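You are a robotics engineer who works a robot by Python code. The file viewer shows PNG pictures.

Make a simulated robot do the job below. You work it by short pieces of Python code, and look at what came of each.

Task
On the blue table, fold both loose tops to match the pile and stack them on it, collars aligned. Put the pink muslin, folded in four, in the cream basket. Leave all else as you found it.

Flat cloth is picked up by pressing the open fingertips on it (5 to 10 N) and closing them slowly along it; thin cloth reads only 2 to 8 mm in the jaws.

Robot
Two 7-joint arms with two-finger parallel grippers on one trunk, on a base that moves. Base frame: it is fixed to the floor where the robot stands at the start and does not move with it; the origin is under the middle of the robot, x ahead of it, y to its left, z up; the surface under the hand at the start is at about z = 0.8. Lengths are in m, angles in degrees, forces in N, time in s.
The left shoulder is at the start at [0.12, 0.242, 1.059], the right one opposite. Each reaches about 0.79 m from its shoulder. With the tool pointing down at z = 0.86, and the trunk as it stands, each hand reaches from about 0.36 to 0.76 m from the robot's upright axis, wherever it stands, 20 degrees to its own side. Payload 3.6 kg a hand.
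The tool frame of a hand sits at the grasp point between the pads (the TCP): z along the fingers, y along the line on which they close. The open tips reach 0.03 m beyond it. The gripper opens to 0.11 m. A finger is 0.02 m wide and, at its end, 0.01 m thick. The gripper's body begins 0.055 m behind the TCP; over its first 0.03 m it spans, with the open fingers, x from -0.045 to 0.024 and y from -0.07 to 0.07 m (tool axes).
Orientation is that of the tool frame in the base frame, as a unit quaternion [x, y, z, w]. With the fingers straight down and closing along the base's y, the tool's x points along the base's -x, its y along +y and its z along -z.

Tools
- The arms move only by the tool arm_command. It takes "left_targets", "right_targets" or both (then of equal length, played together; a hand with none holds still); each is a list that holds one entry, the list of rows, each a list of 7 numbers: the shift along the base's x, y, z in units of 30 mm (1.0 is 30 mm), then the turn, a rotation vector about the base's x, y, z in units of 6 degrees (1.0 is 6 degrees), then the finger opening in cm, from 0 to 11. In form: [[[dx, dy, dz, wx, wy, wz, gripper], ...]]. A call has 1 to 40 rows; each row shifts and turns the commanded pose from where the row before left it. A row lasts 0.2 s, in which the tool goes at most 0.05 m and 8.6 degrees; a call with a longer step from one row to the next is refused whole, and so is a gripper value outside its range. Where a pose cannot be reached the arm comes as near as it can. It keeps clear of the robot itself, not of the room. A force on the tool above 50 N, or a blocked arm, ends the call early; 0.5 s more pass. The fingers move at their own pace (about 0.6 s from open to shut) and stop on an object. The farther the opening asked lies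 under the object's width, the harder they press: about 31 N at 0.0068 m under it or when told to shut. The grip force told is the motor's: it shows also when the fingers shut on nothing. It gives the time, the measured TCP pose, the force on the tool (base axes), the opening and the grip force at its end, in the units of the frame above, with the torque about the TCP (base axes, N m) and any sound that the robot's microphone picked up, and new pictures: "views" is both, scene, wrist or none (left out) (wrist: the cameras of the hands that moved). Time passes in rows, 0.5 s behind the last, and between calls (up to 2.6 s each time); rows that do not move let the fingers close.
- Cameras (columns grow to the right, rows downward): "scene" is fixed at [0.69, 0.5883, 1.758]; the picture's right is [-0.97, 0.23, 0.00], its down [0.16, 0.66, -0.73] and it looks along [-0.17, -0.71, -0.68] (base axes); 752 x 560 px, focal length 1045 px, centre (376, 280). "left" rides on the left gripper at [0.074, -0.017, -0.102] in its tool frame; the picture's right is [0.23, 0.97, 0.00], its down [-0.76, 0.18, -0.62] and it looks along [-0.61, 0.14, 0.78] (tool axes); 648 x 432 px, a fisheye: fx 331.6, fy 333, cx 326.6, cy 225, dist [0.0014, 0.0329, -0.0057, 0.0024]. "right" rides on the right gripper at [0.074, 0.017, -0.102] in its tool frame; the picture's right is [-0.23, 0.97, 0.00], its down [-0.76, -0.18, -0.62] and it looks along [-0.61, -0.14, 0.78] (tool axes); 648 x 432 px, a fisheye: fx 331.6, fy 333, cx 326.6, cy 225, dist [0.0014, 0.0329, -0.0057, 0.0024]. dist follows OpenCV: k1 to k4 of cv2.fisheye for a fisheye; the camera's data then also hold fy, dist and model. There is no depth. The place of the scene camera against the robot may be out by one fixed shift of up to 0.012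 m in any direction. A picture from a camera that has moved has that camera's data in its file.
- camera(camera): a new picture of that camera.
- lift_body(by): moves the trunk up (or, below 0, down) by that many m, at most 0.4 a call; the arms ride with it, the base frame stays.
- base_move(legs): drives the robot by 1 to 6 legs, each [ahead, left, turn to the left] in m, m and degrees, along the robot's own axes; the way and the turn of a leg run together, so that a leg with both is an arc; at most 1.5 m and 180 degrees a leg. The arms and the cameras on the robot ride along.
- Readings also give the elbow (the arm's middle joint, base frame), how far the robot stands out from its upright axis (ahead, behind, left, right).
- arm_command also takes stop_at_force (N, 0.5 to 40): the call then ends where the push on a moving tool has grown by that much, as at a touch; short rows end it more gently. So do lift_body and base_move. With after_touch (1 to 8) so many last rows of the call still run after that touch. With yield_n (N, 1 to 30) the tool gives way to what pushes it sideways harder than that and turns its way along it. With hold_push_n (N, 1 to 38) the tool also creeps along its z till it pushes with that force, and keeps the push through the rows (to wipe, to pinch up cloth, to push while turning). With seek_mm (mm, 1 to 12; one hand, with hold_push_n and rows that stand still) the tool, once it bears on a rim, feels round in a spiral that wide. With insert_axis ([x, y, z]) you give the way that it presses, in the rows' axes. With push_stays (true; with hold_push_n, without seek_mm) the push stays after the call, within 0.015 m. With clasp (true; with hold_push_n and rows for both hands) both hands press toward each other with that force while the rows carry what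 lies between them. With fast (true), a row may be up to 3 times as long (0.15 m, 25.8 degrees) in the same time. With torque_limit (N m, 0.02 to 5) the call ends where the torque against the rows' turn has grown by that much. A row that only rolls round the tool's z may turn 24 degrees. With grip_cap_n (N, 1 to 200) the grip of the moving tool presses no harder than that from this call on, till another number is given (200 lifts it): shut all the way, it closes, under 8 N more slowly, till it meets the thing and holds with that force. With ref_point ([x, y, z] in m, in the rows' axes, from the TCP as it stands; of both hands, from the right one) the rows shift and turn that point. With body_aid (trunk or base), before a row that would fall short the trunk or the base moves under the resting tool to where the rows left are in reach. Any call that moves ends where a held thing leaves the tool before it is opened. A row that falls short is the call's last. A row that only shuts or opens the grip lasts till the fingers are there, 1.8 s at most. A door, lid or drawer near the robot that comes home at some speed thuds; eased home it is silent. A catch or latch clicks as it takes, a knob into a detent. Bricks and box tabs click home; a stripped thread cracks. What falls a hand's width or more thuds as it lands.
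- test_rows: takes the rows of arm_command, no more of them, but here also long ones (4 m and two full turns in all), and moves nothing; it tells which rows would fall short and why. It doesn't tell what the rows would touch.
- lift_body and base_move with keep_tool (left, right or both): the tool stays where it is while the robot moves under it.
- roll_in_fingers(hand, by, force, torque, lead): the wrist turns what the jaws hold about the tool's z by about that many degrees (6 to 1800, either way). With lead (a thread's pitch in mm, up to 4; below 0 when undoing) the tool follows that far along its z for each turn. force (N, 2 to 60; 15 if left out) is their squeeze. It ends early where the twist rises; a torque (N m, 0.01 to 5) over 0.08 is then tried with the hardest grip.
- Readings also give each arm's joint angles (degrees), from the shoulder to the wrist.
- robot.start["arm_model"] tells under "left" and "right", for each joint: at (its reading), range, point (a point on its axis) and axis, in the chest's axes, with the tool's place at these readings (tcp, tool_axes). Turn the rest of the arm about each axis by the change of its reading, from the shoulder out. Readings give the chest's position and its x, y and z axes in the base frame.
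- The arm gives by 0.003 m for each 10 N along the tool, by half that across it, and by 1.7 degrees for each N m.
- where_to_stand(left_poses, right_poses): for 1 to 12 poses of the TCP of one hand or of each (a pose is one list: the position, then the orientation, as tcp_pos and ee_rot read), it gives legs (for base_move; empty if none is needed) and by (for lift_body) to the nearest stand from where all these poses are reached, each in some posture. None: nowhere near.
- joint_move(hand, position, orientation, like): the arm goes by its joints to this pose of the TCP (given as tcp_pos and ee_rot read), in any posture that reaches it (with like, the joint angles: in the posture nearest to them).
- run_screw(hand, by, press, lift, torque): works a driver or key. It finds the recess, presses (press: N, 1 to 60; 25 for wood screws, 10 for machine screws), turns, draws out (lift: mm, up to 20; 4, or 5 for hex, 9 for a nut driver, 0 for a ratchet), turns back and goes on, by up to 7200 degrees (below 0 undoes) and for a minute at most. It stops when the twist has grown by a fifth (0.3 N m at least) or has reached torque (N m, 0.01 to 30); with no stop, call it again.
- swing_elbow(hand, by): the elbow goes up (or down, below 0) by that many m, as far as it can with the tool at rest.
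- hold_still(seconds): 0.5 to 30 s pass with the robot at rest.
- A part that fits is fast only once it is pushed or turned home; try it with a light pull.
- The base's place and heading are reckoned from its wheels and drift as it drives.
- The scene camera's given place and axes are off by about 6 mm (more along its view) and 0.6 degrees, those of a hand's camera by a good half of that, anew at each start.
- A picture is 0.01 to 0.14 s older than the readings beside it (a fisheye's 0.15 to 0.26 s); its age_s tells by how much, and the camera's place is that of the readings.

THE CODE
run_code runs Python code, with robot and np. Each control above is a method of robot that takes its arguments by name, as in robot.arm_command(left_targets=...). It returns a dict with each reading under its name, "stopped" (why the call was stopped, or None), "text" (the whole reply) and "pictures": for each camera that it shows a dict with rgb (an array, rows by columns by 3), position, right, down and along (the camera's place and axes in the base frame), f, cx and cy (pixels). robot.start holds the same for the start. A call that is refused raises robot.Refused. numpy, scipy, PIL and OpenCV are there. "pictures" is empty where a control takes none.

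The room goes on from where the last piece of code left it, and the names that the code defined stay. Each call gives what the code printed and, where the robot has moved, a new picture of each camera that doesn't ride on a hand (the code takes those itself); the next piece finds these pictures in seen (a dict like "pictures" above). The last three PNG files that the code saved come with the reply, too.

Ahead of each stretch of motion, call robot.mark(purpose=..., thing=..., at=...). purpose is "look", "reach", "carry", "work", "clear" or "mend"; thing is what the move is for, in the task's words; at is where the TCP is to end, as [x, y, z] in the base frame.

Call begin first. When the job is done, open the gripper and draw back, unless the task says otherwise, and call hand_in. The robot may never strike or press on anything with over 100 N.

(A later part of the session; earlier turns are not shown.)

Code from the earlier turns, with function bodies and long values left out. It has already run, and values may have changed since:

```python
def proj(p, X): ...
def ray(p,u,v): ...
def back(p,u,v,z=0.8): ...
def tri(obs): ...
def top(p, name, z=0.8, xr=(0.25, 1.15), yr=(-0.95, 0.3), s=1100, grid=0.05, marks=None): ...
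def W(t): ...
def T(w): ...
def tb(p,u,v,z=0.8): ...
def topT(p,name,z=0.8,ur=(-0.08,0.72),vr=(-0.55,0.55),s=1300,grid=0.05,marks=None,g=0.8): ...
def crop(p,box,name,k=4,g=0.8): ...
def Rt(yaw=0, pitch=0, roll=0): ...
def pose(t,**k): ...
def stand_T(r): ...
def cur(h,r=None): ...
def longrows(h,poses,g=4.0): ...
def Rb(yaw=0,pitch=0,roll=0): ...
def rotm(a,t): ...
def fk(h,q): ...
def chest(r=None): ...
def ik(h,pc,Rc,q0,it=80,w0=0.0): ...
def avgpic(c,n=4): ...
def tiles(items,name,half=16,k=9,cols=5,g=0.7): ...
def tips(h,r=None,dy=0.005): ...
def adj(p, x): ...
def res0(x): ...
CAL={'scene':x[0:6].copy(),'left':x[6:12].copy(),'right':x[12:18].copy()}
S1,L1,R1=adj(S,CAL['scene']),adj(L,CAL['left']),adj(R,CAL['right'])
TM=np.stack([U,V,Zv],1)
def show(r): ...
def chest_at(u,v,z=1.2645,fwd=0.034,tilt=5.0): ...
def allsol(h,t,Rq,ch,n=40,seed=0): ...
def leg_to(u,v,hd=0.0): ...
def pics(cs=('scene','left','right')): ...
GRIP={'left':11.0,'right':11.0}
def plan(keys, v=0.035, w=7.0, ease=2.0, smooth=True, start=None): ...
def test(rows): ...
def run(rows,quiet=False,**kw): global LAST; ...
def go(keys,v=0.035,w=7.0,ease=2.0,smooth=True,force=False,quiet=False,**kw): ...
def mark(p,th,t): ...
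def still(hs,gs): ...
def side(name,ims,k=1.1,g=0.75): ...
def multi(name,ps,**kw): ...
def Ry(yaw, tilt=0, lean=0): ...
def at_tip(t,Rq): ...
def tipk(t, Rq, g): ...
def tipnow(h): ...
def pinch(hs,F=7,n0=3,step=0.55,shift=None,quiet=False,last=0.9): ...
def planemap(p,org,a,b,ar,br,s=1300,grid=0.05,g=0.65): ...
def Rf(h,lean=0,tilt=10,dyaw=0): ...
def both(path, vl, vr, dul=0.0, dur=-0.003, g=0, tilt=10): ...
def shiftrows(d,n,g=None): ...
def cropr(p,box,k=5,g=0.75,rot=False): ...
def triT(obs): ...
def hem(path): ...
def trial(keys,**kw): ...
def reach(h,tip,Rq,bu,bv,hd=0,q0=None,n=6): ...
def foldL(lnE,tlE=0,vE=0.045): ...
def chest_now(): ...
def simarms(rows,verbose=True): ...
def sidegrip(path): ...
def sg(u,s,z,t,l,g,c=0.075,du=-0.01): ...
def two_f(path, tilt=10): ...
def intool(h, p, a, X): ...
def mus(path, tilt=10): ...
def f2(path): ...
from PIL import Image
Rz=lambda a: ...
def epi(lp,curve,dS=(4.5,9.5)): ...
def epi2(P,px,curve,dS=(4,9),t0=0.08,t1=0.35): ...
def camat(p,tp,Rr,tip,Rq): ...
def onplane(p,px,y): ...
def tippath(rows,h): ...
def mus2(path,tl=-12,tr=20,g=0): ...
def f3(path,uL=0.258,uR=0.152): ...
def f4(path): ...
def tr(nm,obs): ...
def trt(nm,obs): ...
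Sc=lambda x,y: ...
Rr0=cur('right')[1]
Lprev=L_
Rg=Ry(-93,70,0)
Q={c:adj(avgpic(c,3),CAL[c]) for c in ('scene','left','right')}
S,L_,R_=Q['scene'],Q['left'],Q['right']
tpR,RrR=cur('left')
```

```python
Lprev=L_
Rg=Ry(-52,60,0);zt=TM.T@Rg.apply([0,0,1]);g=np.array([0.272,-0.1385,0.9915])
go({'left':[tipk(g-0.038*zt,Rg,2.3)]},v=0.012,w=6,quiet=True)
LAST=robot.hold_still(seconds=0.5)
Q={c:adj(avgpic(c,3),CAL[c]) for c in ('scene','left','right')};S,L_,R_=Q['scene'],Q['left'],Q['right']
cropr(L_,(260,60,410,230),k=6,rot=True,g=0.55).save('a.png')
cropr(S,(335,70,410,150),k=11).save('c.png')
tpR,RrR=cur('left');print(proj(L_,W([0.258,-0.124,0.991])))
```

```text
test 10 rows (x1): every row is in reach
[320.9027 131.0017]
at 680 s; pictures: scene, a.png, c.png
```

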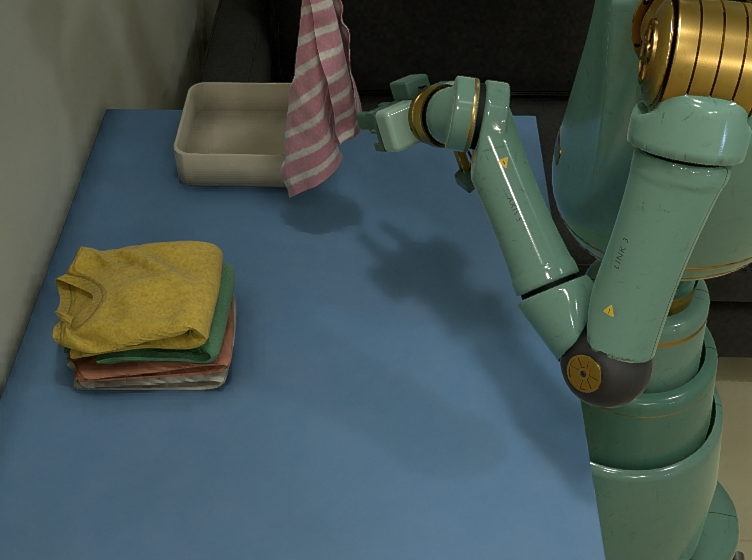

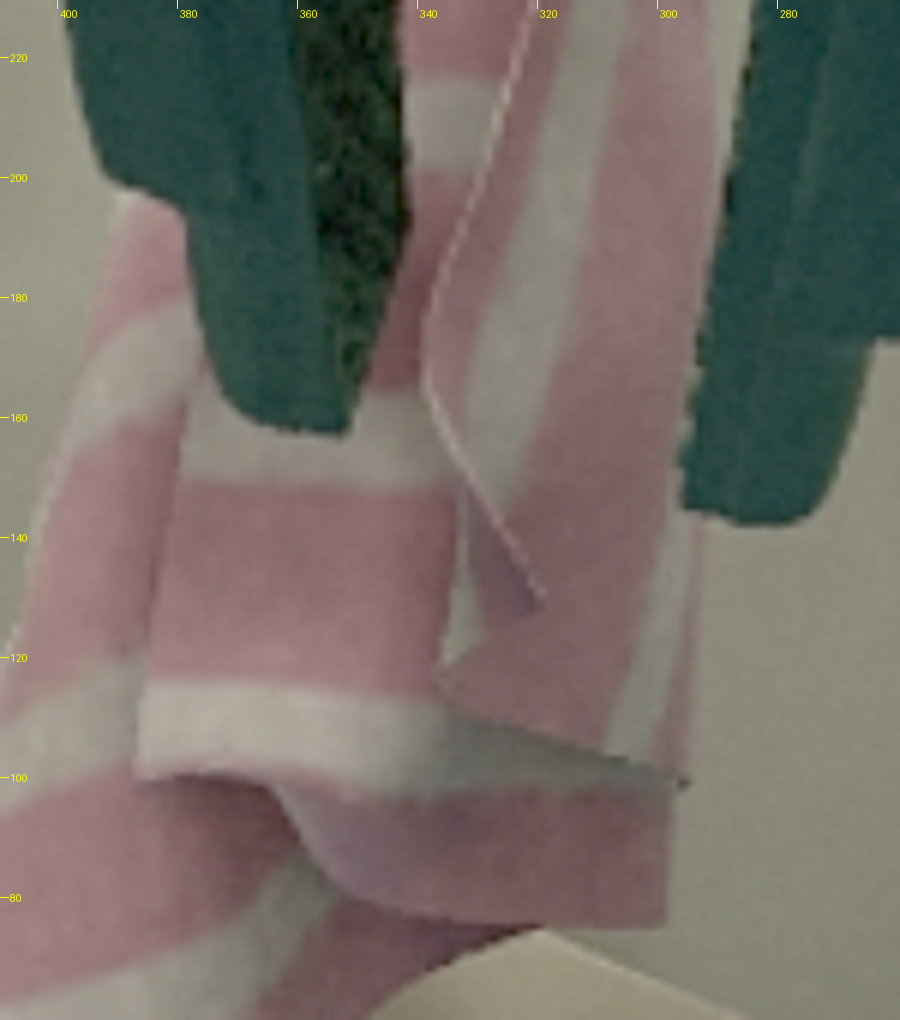

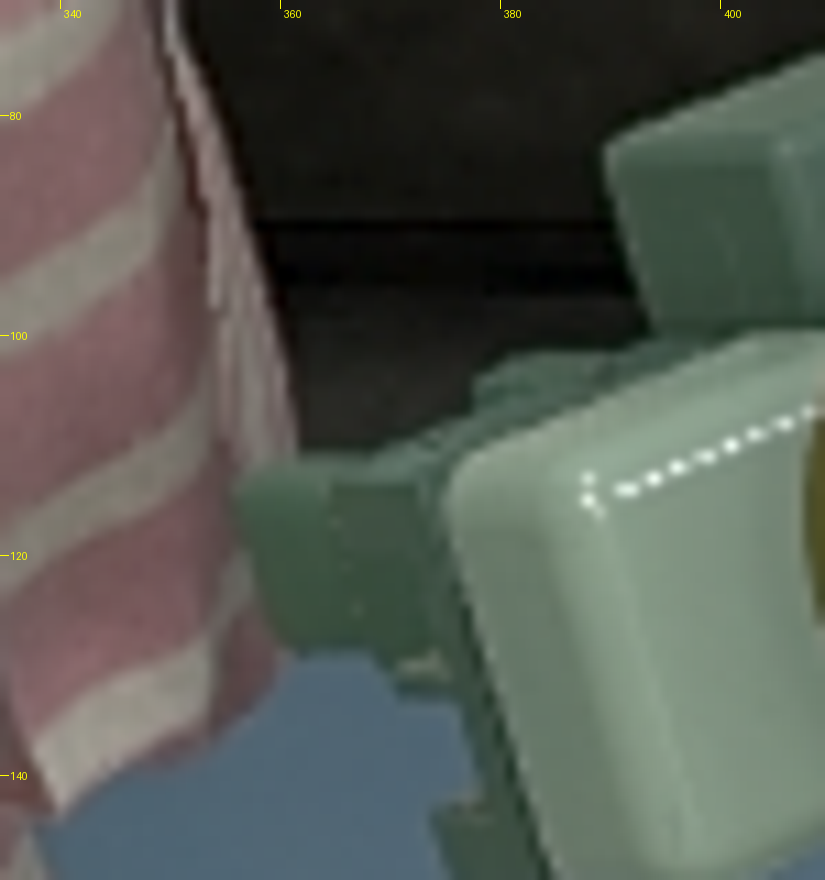

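```python
tpR,RrR=cur('left')
trt('C tip',[(Lprev,338.5,136),(L_,319,129)])
trt('root low',[(Lprev,356,121),(L_,335.5,116)])
trt('kink',[(Lprev,355,171),(L_,338,167)])
trt('st8 end',[(Lprev,354,111),(L_,304,103)])
trt('A st1 top',[(Lprev,375,119),(L_,347,114)])
trt('A L',[(Lprev,418,122),(L_,385,116)])
```

```text
C tip [ 0.259  -0.1267  0.9901] [[-0.0, -1.0], [0.0, 1.0]] r 0.218 tool [ 0.009 -0.003  0.054] [363. 125.]
root low [ 0.2662 -0.1245  0.9809] [[0.0, 0.0], [-0.0, -0.0]] r 0.225 tool [0.016 0.004 0.061] [357. 132.]
kink [ 0.271  -0.1205  1.0062] [[0.0, 0.0], [-0.0, -0.0]] r 0.2 tool [-0.006  0.011  0.048] [353. 117.]
st8 end [ 0.2662 -0.1514  0.974 ] [[-0.0, -1.0], [0.0, 1.0]] r 0.23 tool [ 0.011 -0.012  0.083] [358. 124.]
A st1 top [ 0.2758 -0.126   0.9773] [[-0.0, -0.0], [0.0, 0.0]] r 0.225 tool [0.015 0.011 0.069] [350. 133.]
A L [ 0.2957 -0.1159  0.973 ] [[-0.0, -1.0], [0.0, 1.0]] r 0.227 tool [0.017 0.033 0.075] [334. 141.]
at 680 s; pictures: none, as the robot has not moved
```

```python
t0=tipnow('left');M=TM.T@RrR.as_matrix()
go({'left':[tipk(t0+M@[0.002,0.0045,0.014],Rg,2.4),tipk(t0+M@[0.004,0.0035,0.039],Rg,2.3)]},v=0.01,quiet=True)
Q=pics(('left',));A=cropr(Q['left'],(250,90,410,250),k=5,rot=True,g=0.55)
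r=run({'left':[[0,0,0,0,0,0,g] for g in (1.6,0.9,0,0)]},quiet=True);print(r['left_grip_width'],r['left_finger_force'])
Q=pics(('left',));B=cropr(Q['left'],(250,90,410,250),k=5,rot=True,g=0.55)
Image.fromarray(np.concatenate([np.array(A),np.array(B)],1)).save('b.png')
```

```text
test 7 rows (x1): every row is in reach
0.0017 8.0
at 688 s; pictures: scene, b.png
```

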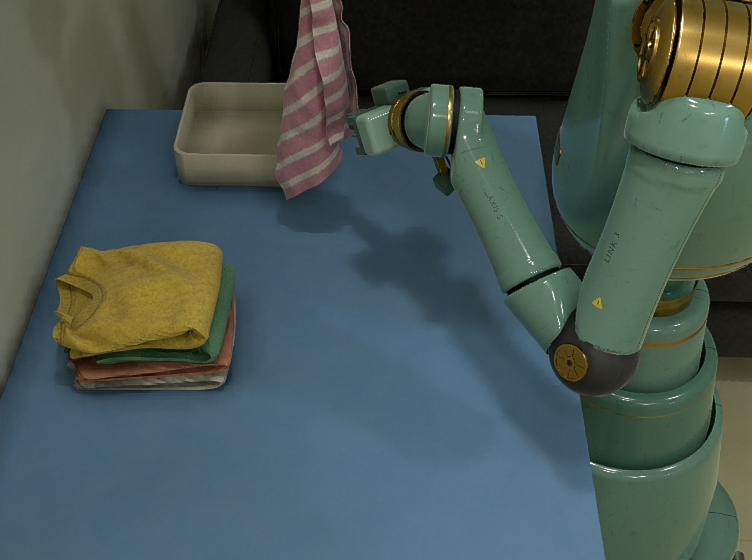

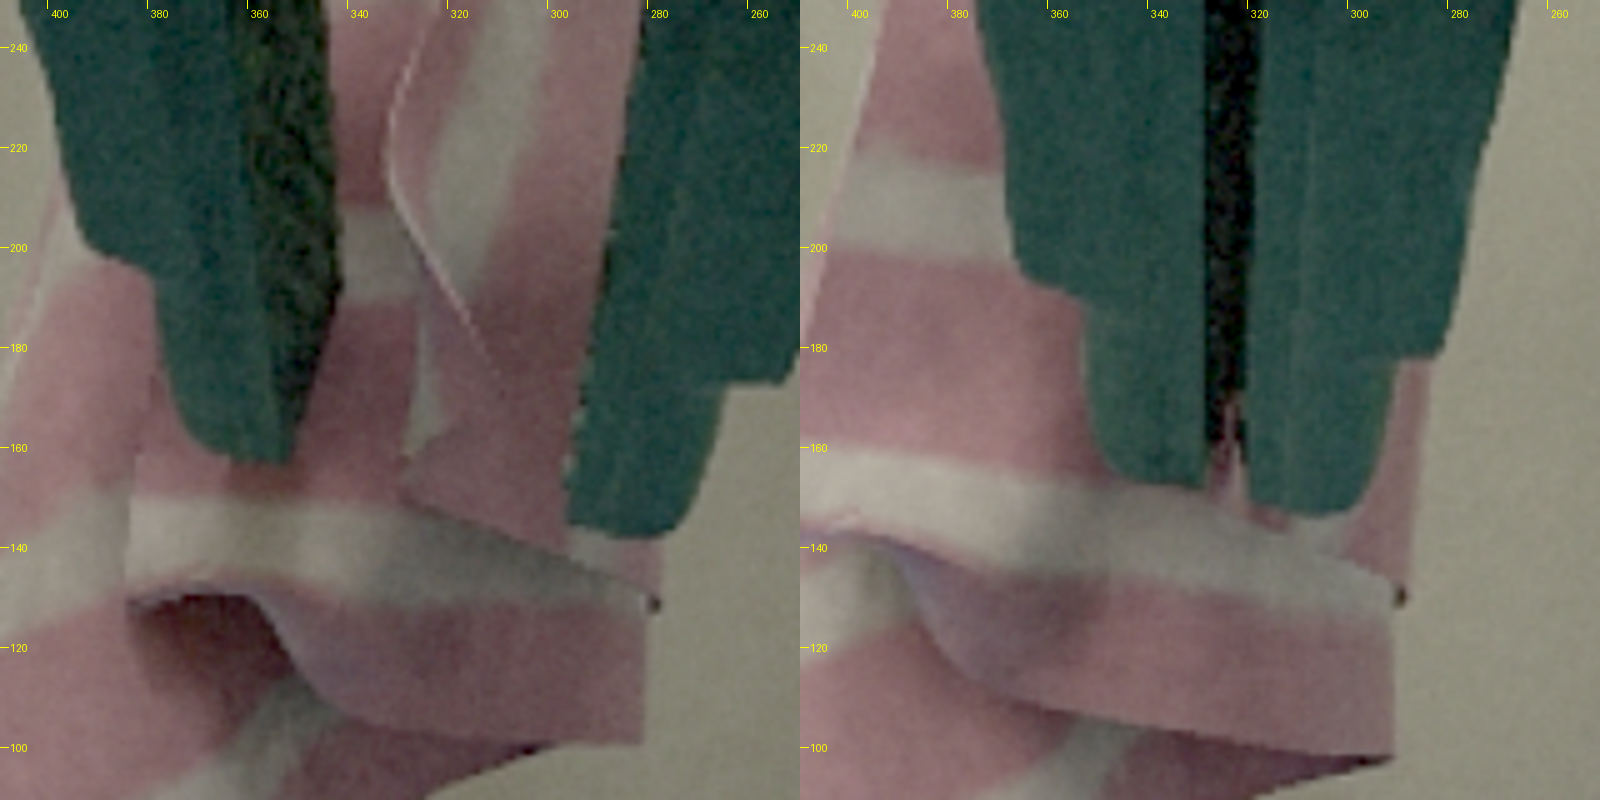

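```python
k={'left':[tipk([0.264,-0.075,1.008],Ry(-68,54,0),0),tipk([0.277,0.0,1.065],Ry(-84,30,3),0),tipk([0.305,0.046,1.10],Rf('left',7,-3),0)],
   'right':[tipk([0.32,-0.16,1.192],Rz(70)*Rr0,0),tipk([0.305,-0.177,1.175],Rz(32)*Rr0,0),tipk([0.298,-0.186,1.10],Rf('right',7,3),0)]}
rows=plan(k,v=0.024,w=6.5,ease=3);simarms(rows)
print(np.linalg.norm(tippath(rows,'left')-tippath(rows,'right')-[0.007,0.002,0],axis=1).round(3))
mark('work','pink muslin',[0.305,0.046,1.10])
go(k,v=0.024,w=6.5,ease=3,quiet=True)
LAST=robot.hold_still(seconds=1.5);print(LAST['left_grip_width'],LAST['right_grip_width'],LAST['left_force'],LAST['right_force'])
Q=pics();S,L_,R_=Q['scene'],Q['left'],Q['right']
A=cropr(L_,(220,0,420,290),k=4,rot=True,g=0.6);B=cropr(R_,(240,0,440,290),k=4,rot=True,g=0.6)
Image.fromarray(np.concatenate([np.array(A),np.array(B)],1)).save('b.png')
cropr(S,(240,80,420,320),k=4).save('a.png')
```

```text
min arm-arm 0.227 at row 15 [0.29 0.04 1.13] [ 0.3  -0.19  1.17]
[0.217 0.217 0.216 0.215 0.213 0.212 0.211 0.209 0.208 0.208 0.208 0.209 0.212 0.214 0.217 0.221 0.225 0.229 0.23 ]
test 19 rows (x1): every row is in reach
0.0017 0.0017 [-0.2, 0.4, 0.2] [-0.2, 0.2, 0.9]
at 694 s; pictures: scene, b.png, a.png
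```

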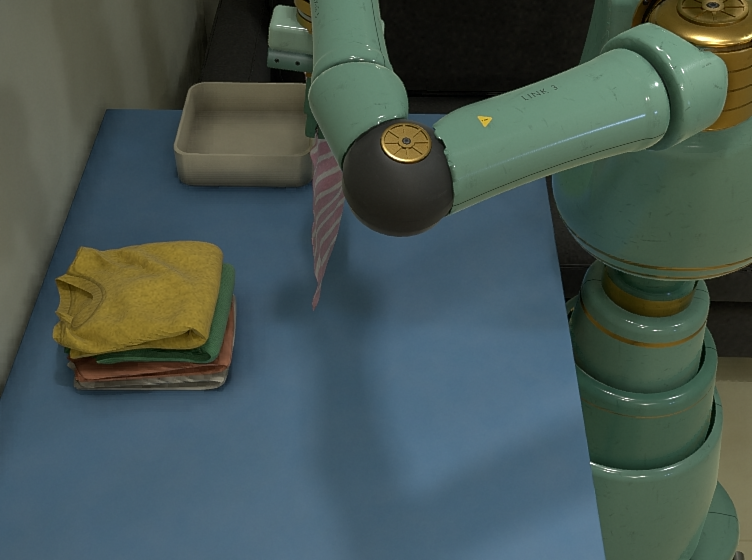

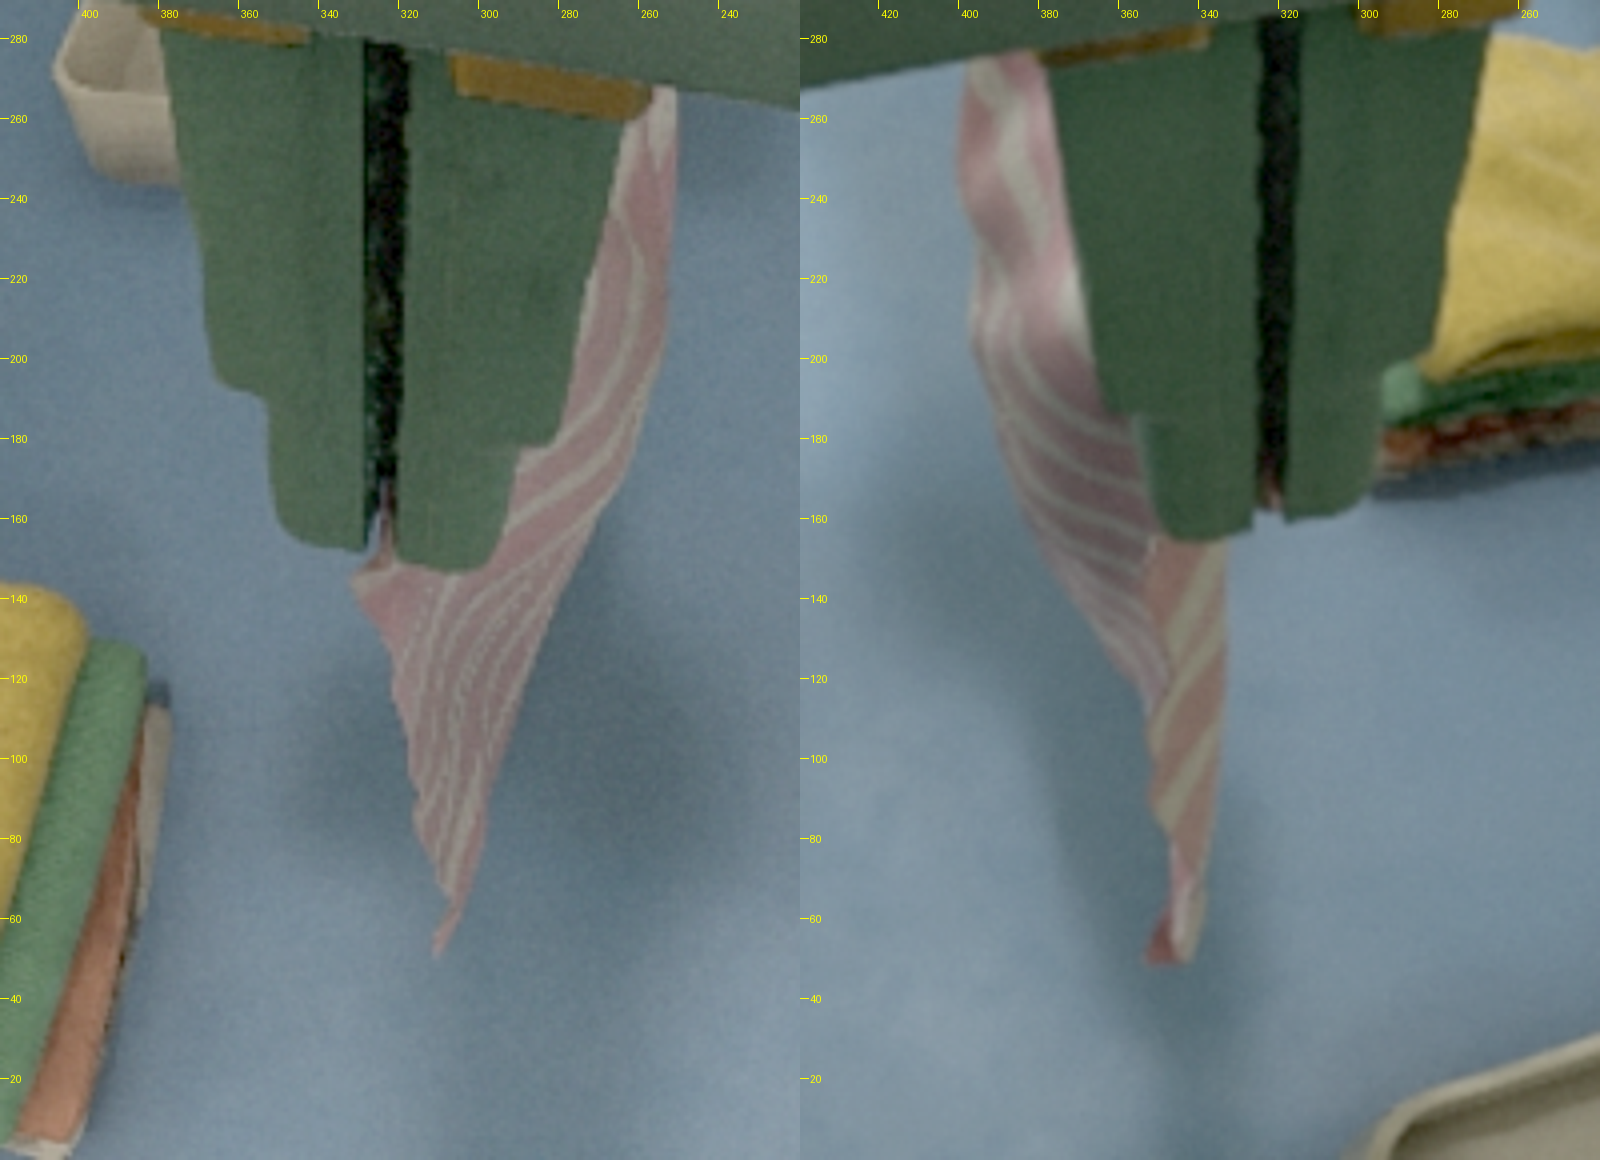

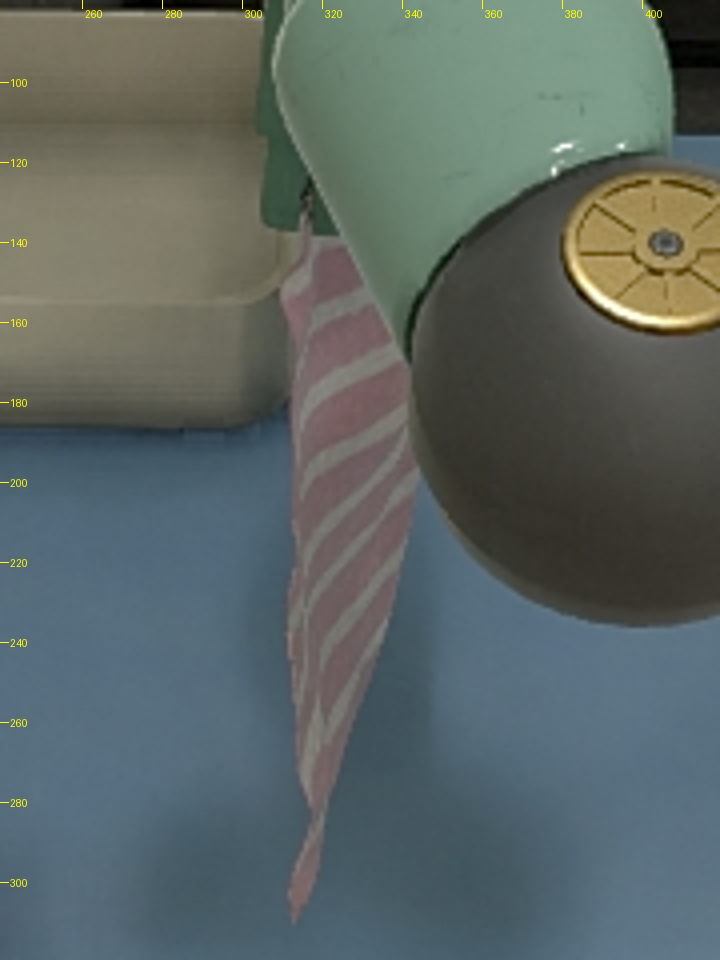

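```python
print(tipnow('left'),tipnow('right'),GRIP)
Q=pics()
from PIL import Image
Image.fromarray(Q['scene']['rgb']).save('s.png')
Image.fromarray(np.hstack([Q['left']['rgb'],Q['right']['rgb']])).save('h.png')
```

```text
[0.3048 0.0456 1.0994] [ 0.2986 -0.1852  1.1005] {'left': 0.0, 'right': 0.0}
at 694 s; pictures: s.png, h.png
```

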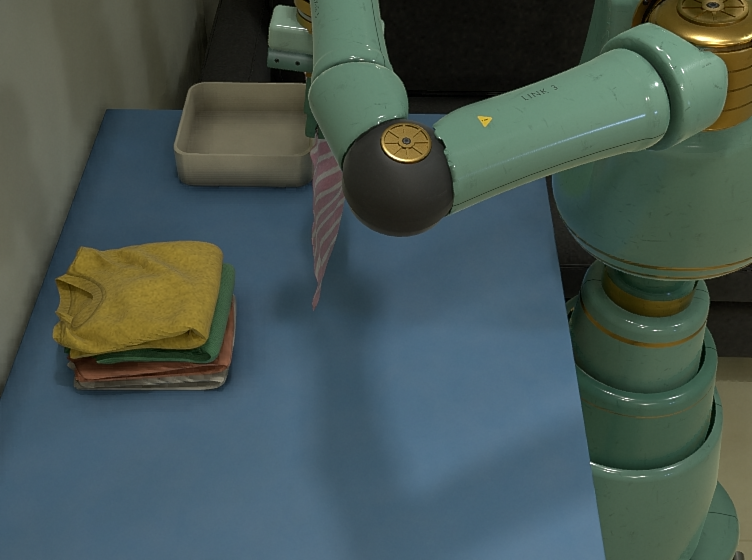

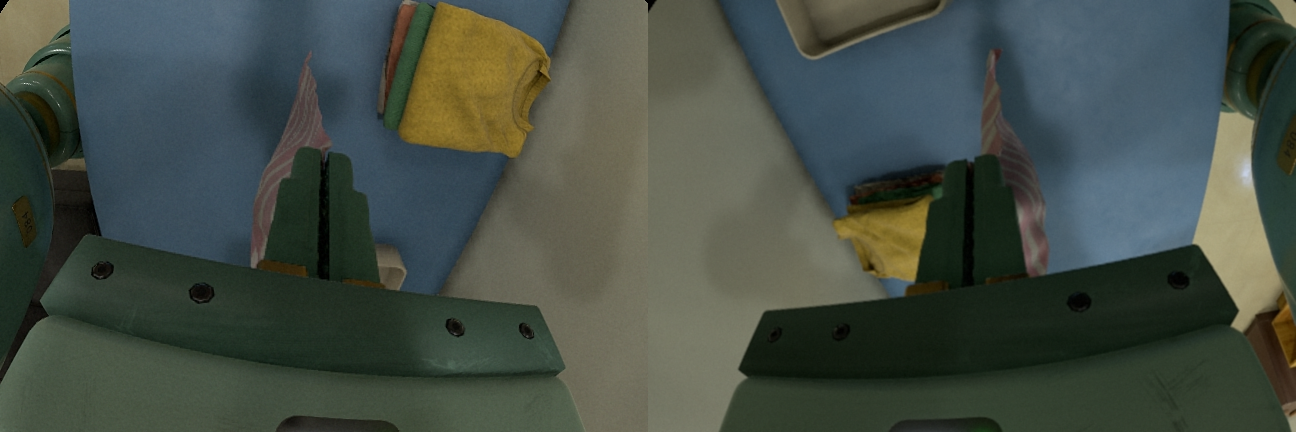

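```python
hs=0.117;cv=-0.07
pathA=[(0.372,cv,hs,1.056,8),(0.335,cv,hs,1.036,5),(0.275,cv,hs,1.022,-2),(0.21,cv,hs,0.98,-10),(0.155,cv,hs,0.938,-18),(0.11,cv,hs,0.905,-24)]
keys=mus2(pathA,-3,3)
mark('work','pink muslin',[0.11,cv+hs,0.93])
r=go(keys,v=0.02,w=5,quiet=True)
print(r['stopped'],tipnow('left'),tipnow('right'),r['left_grip_width'],r['right_grip_width'])
Q={c:adj(avgpic(c,3),CAL[c]) for c in ('scene','left','right')}
Image.fromarray(np.hstack([Q['left']['rgb'],Q['right']['rgb']])).save('h.png')
multi('m.png',[Q['scene'],Q['left'],Q['right']],z=0.802,ur=(0.05,0.40),vr=(-0.26,0.12),s=1400)
```

```text
test 21 rows (x1): every row is in reach
None [0.1097 0.0471 0.9053] [ 0.1073 -0.1878  0.9042] 0.0017 0.0017
at 699 s; pictures: scene, h.png, m.png
```

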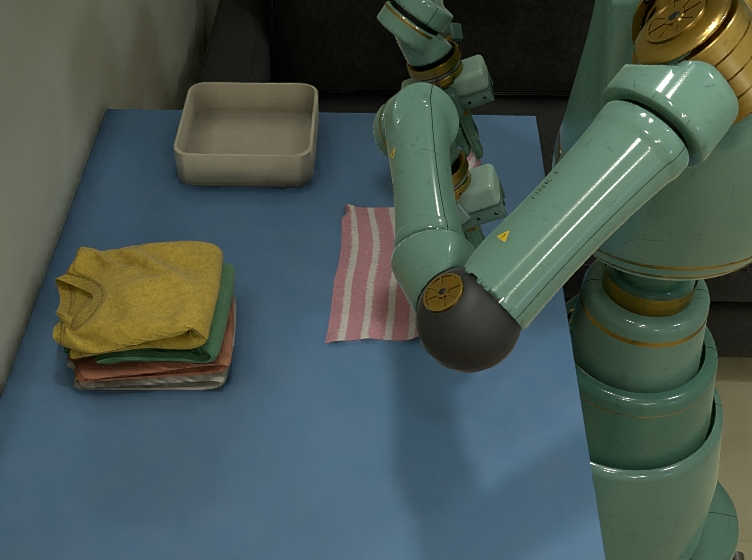

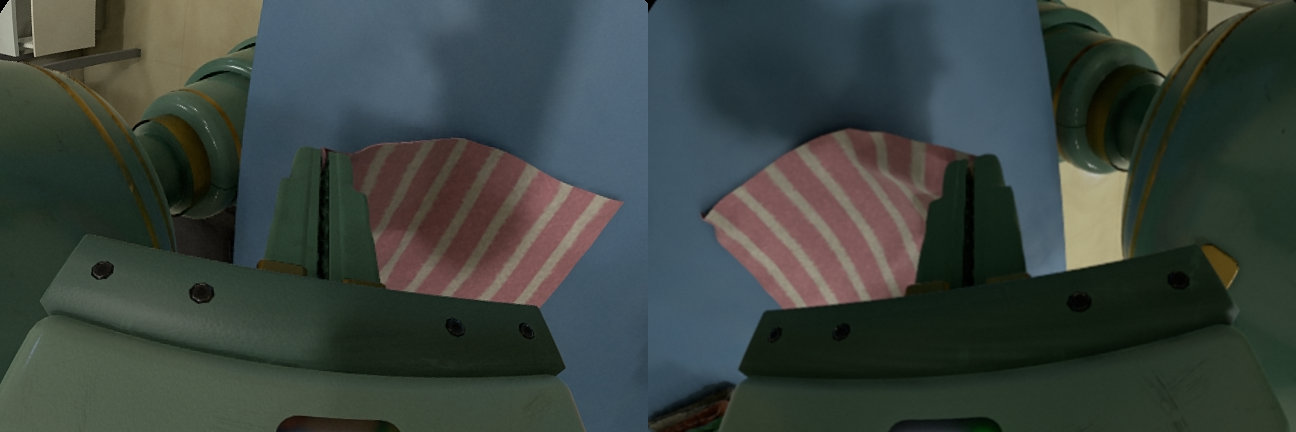

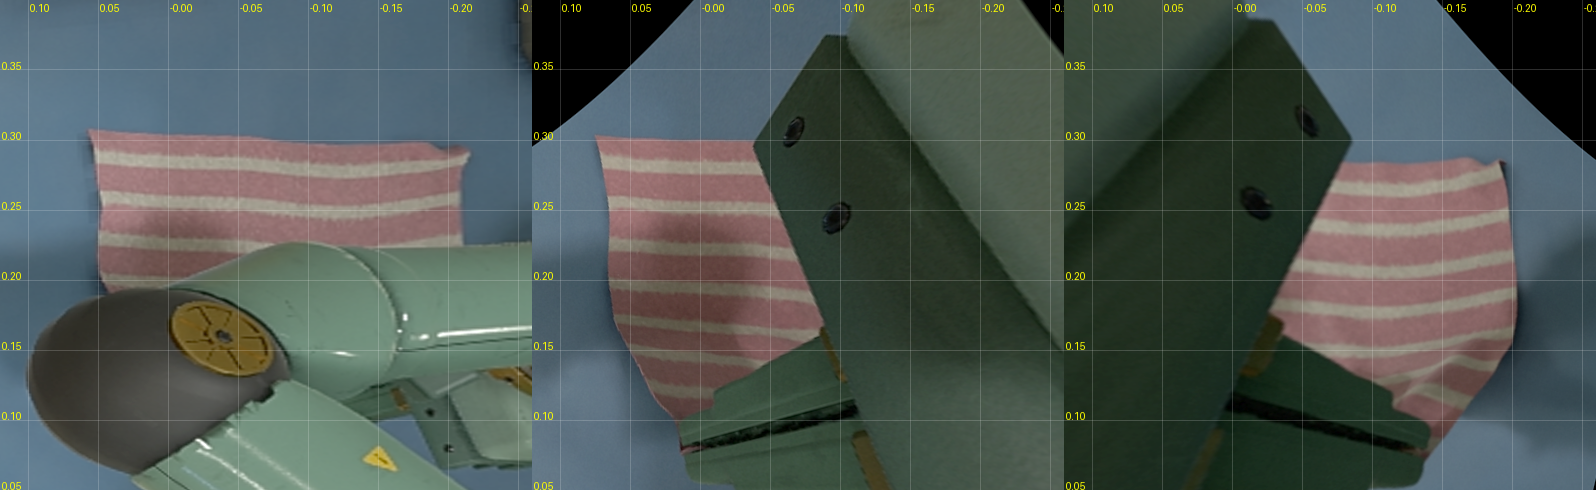

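```python
pB=[(0.145,0.910,-23),(0.180,0.905,-24),(0.217,0.886,-28),(0.246,0.856,-33),(0.262,0.830,-37)]
keys={'left':[tipk([u,0.047+0.008*(i+1)/5,z],Rf('left',ln,-3),0) for i,(u,z,ln) in enumerate(pB)],
      'right':[tipk([u-0.004-0.011*(i+1)/5,-0.187,z],Rf('right',ln,3),0) for i,(u,z,ln) in enumerate(pB)]}
mark('work','pink muslin',[0.28,0.055,0.85])
r=go(keys,v=0.017,w=5,quiet=True)
print(r['stopped'],tipnow('left'),tipnow('right'),r['left_grip_width'],r['right_grip_width'])
Q={c:adj(avgpic(c,3),CAL[c]) for c in ('scene','left','right')}
Image.fromarray(np.hstack([np.array(cropr(Q['left'],(200,60,520,300),k=3)),np.array(cropr(Q['right'],(130,60,450,300),k=3))])).save('h.png')
multi('m.png',[Q['scene'],Q['left'],Q['right']],z=0.802,ur=(0.1,0.36),vr=(-0.26,0.12),s=1400)
```

```text
test 14 rows (x1): every row is in reach
None [0.2621 0.0554 0.83  ] [ 0.2466 -0.1862  0.8304] 0.0017 0.0017
at 702 s; pictures: scene, h.png, m.png
```

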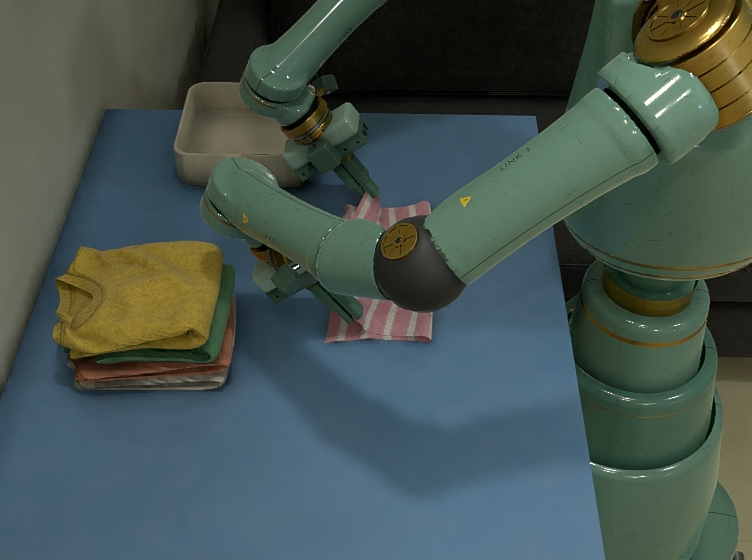

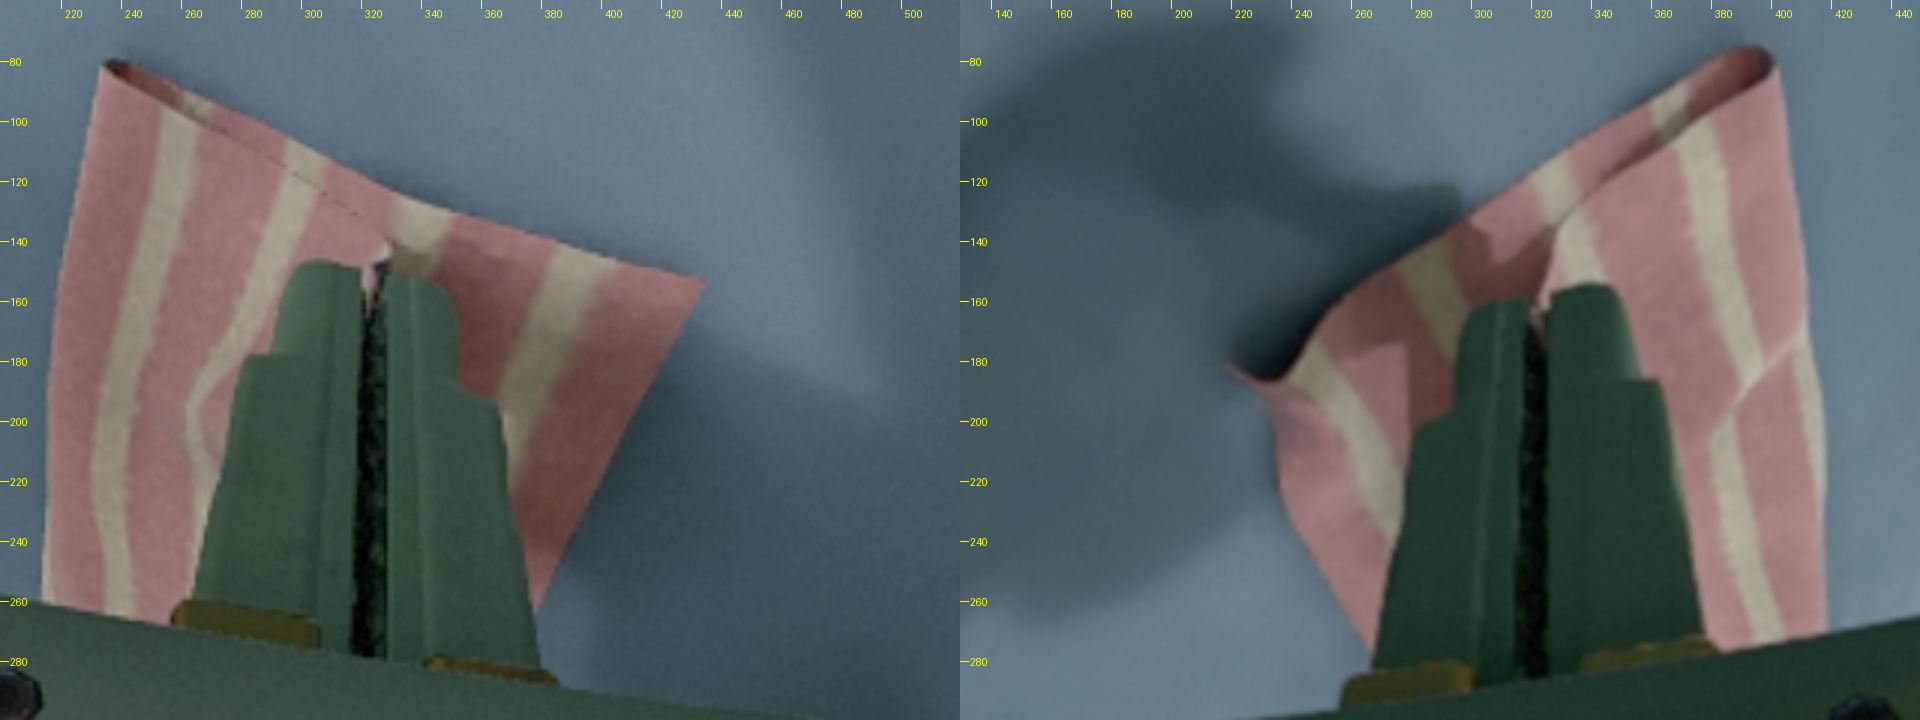

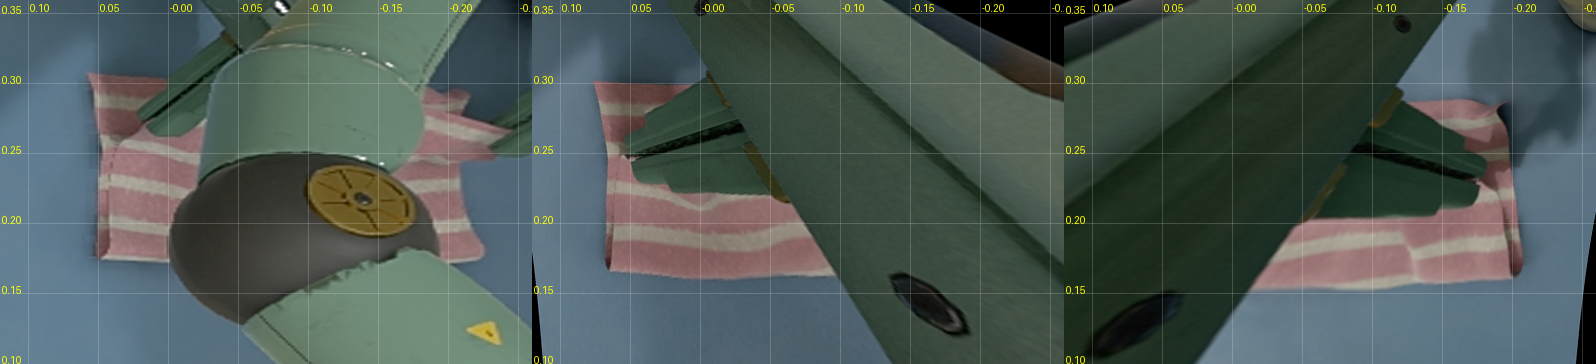

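```python
multi('m.png',[S1],z=0.802,ur=(0.0,0.65),vr=(-0.45,0.6),s=1300)
Image.fromarray(np.array(cropr(Q['scene'],(310,170,460,360),k=5))).save('h.png')
```

```text
at 702 s; pictures: m.png, h.png
```

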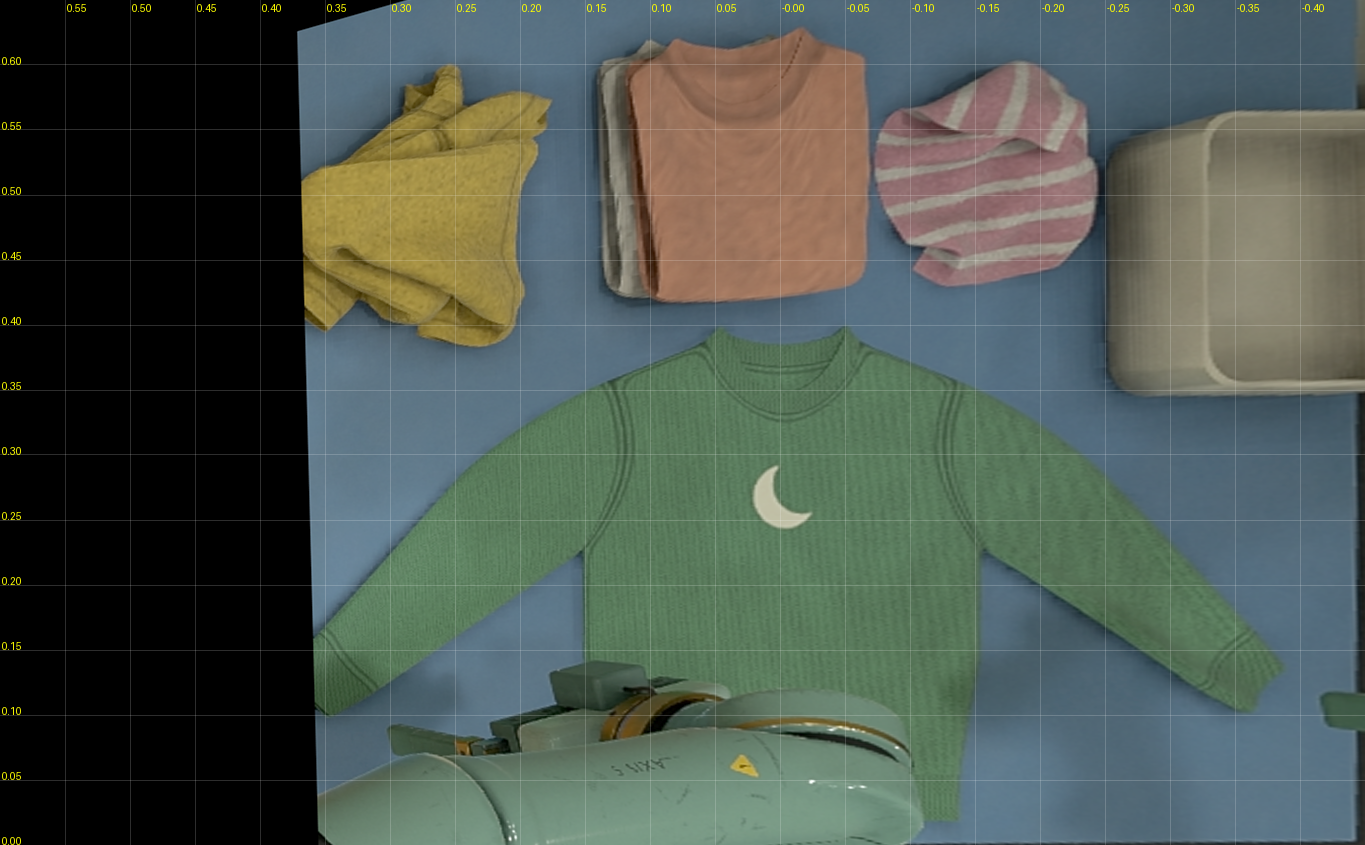

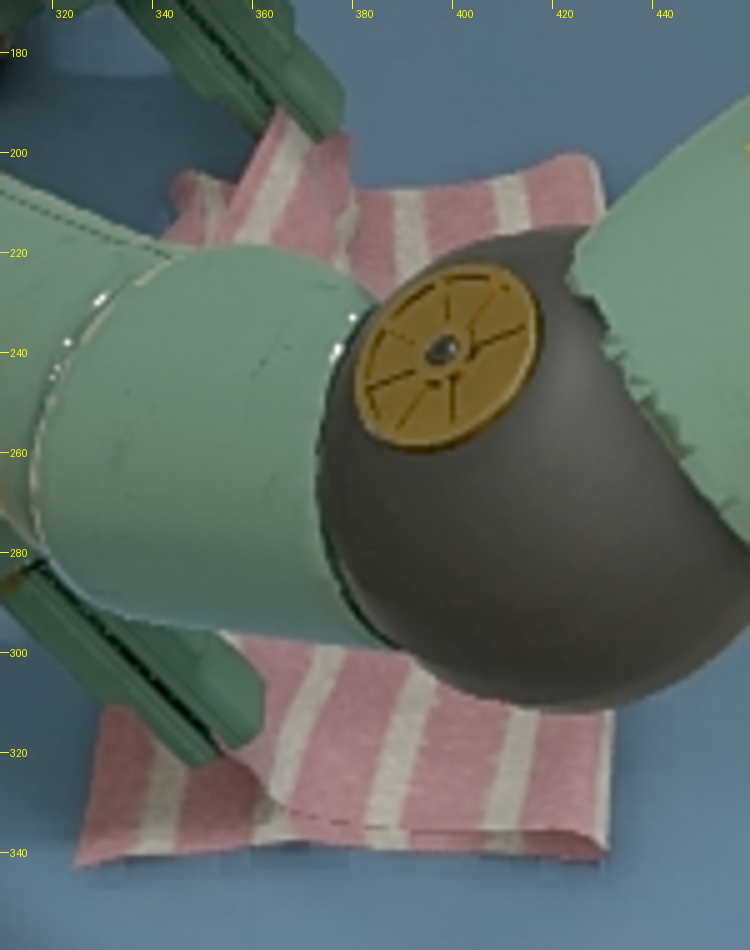

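```python
keys={'left':[tipk([0.270,0.056,0.823],Rf('left',-38,-3),0),tipk([0.276,0.056,0.816],Rf('left',-38,-3),0)],
      'right':[tipk([0.254,-0.186,0.823],Rf('right',-38,3),0),tipk([0.260,-0.186,0.816],Rf('right',-38,3),0)]}
rows=plan(keys,v=0.012,ease=1)
for h in rows: rows[h]+= [[0,0,0,0,0,0,1.3],[0,0,0,0,0,0,1.3]]
r=run(rows,quiet=True);print(r['stopped'],r['left_grip_width'],r['right_grip_width'],r['left_force'] if 'left_force' in r else '')
mark('clear','pink muslin',[0.29,0.075,0.97])
keys={'left':[tipk([0.294,0.056,0.828],Rf('left',-37,-3),1.3),tipk([0.306,0.060,0.865],Rf('left',-28,0),1.3),tipk([0.29,0.075,0.94],Rf('left',-8,10),1.3)],
      'right':[tipk([0.278,-0.186,0.828],Rf('right',-37,3),1.3),tipk([0.288,-0.184,0.865],Rf('right',-28,4),1.3),tipk([0.262,-0.15,0.94],Rf('right',-8,6,-12),2.0)]}
r=go(keys,v=[0.012,0.02,0.03],w=6,quiet=True)
Q={c:adj(avgpic(c,3),CAL[c]) for c in ('scene','left','right')}
Image.fromarray(np.hstack([Q['left']['rgb'],Q['right']['rgb']])).save('h.png')
multi('m.png',[Q['scene'],Q['left'],Q['right']],z=0.804,ur=(0.1,0.36),vr=(-0.26,0.12),s=1400)
```

```text
None 0.0128 0.0128 [-0.3, 0.8, 0.2]
test 10 rows (x1): every row is in reach
at 706 s; pictures: scene, h.png, m.png
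```

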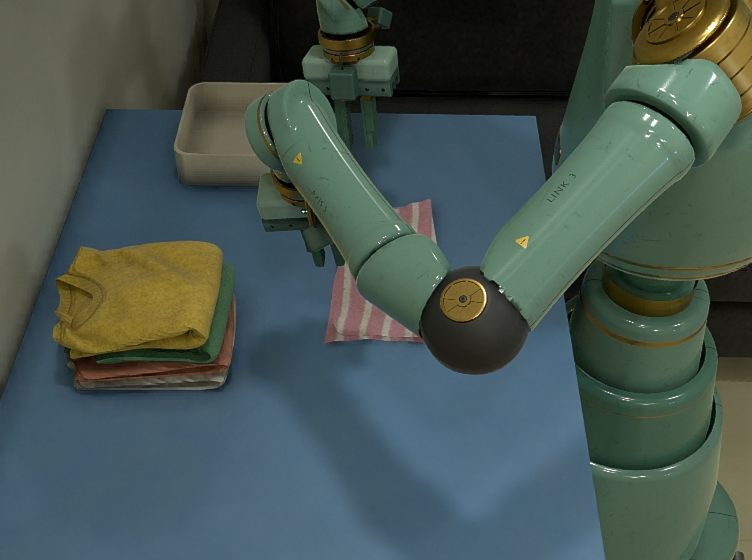

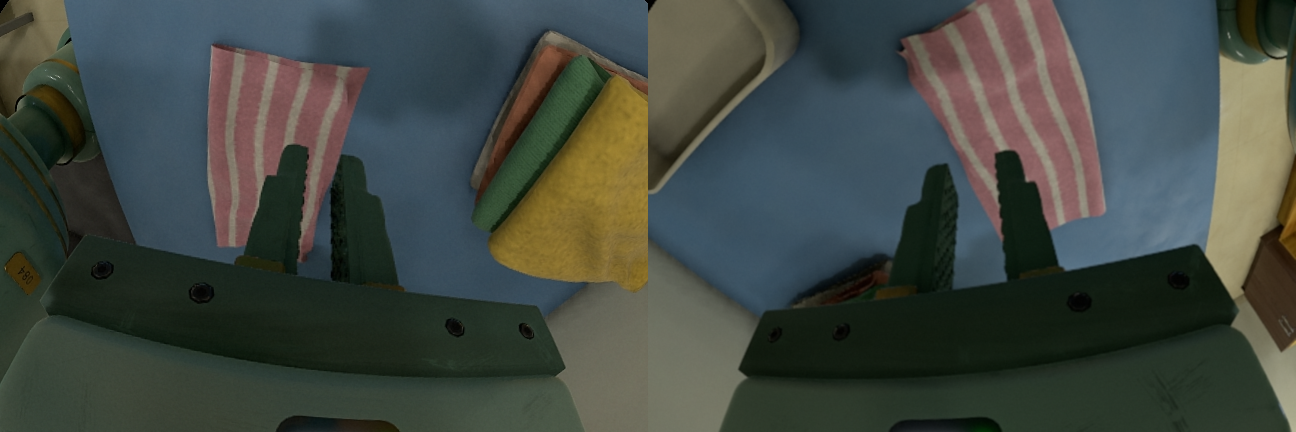

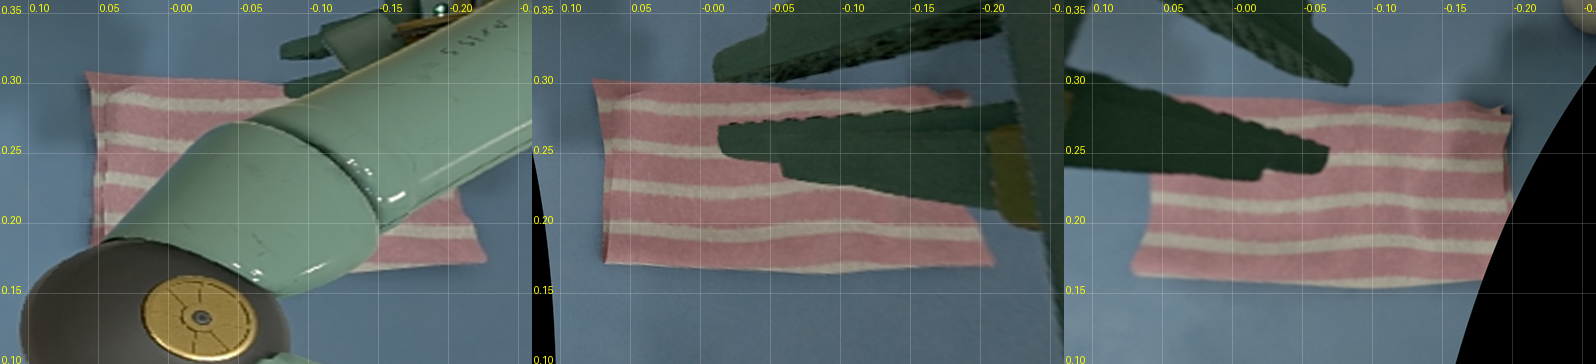

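```python
print(LAST['robot x, y, heading'],T([*LAST['robot x, y, heading'][:2],0]),LAST['right_joint angles'],LAST['left_joint angles'])
for yaw in (0,180):
  s=1 if yaw==0 else -1
  for tl in (0,8,15):
    for ln in (15,25,35):
        keys={'right':[tipk([0.225,-0.09,0.88],Ry(40 if yaw==0 else 130,0,0),5),tipk([0.221,-0.065,0.81],Ry(yaw,0,0),5),tipk([0.23,-0.065,0.96],Ry(yaw,0,0),0),tipk([0.436,-0.17,0.955],Ry(yaw,s*tl,s*10),0),tipk([0.436,-0.30,0.90],Ry(yaw,s*tl,s*ln),0),tipk([0.436,-0.385,0.82],Ry(yaw,s*tl,s*ln),0)]}
        print(yaw,tl,ln,end=' ');trial(keys)
```

```text
[0.0772, -0.3373, -20.5] [-0.1299 -0.0967  0.    ] [84.9, 19.2, -96.9, 98.3, 114.3, -90.7, 21.8] [52.9, 48.2, -55.6, 109.6, 116.0, -116.4, 6.4]
0 0 15 test 33 rows (x1): every row is in reach
0 0 25 test 33 rows (x1): right hand would fall short: row 33 (row 33: the arm is stretched; short by 0.008 m and 0.0 degrees; the last pose is in reach with the trunk moved by -0.1 m; with body_aid the robot looks for a place from which the rows are in reach)
0 0 35 test 33 rows (x1): right hand would fall short: row 31, 32, 33 (row 31: the arm is stretched; short by 0.008 m and 0.0 degrees; the last pose is in reach with the trunk moved by -0.15 m; with body_aid the robot looks for a place from which the rows are in reach)
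0 8 15 test 33 rows (x1): every row is in reach
0 8 25 test 33 rows (x1): every row is in reach
0 8 35 test 33 rows (x1): every row is in reach
0 15 15 test 33 rows (x1): every row is in reach
0 15 25 test 33 rows (x1): every row is in reach
0 15 35 test 33 rows (x1): every row is in reach
180 0 15 test 37 rows (x1): every row is in reach
180 0 25 test 37 rows (x1): right hand would fall short: row 37 (row 37: joint 7 at its end (1 is at the shoulder); short by 0.009 m and 0.0 degrees; the last pose is in reach with the trunk moved by -0.1 m; with body_aid the robot looks for a place from which the rows are in reach)
180 0 35 test 38 rows (x1): right hand would fall short: row 36, 37, 38 (row 36: joint 7 at its end (1 is at the shoulder); short by 0.01 m and 0.0 degrees; the last pose is in reach with the trunk moved by -0.15 m; with body_aid the robot looks for a place from which the rows are in reach)
180 8 15 test 37 rows (x1): every row is in reach
180 8 25 test 37 rows (x1): every row is in reach
180 8 35 test 37 rows (x1): right hand would fall short: row 36, 37 (row 36: joint 7 at its end (1 is at the shoulder); short by 0.004 m and 0.0 degrees; another posture of the arm reaches the last pose; with body_aid the robot looks for a place from which the rows are in reach)
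180 15 15 test 37 rows (x1): every row is in reach
180 15 25 test 37 rows (x1): every row is in reach
180 15 35 test 37 rows (x1): right hand would fall short: row 37 (row 37: joint 7 at its end (1 is at the shoulder); short by 0.008 m and 0.0 degrees; another posture of the arm reaches the last pose; with body_aid the robot looks for a place from which the rows are in reach)
at 706 s; pictures: scene
```

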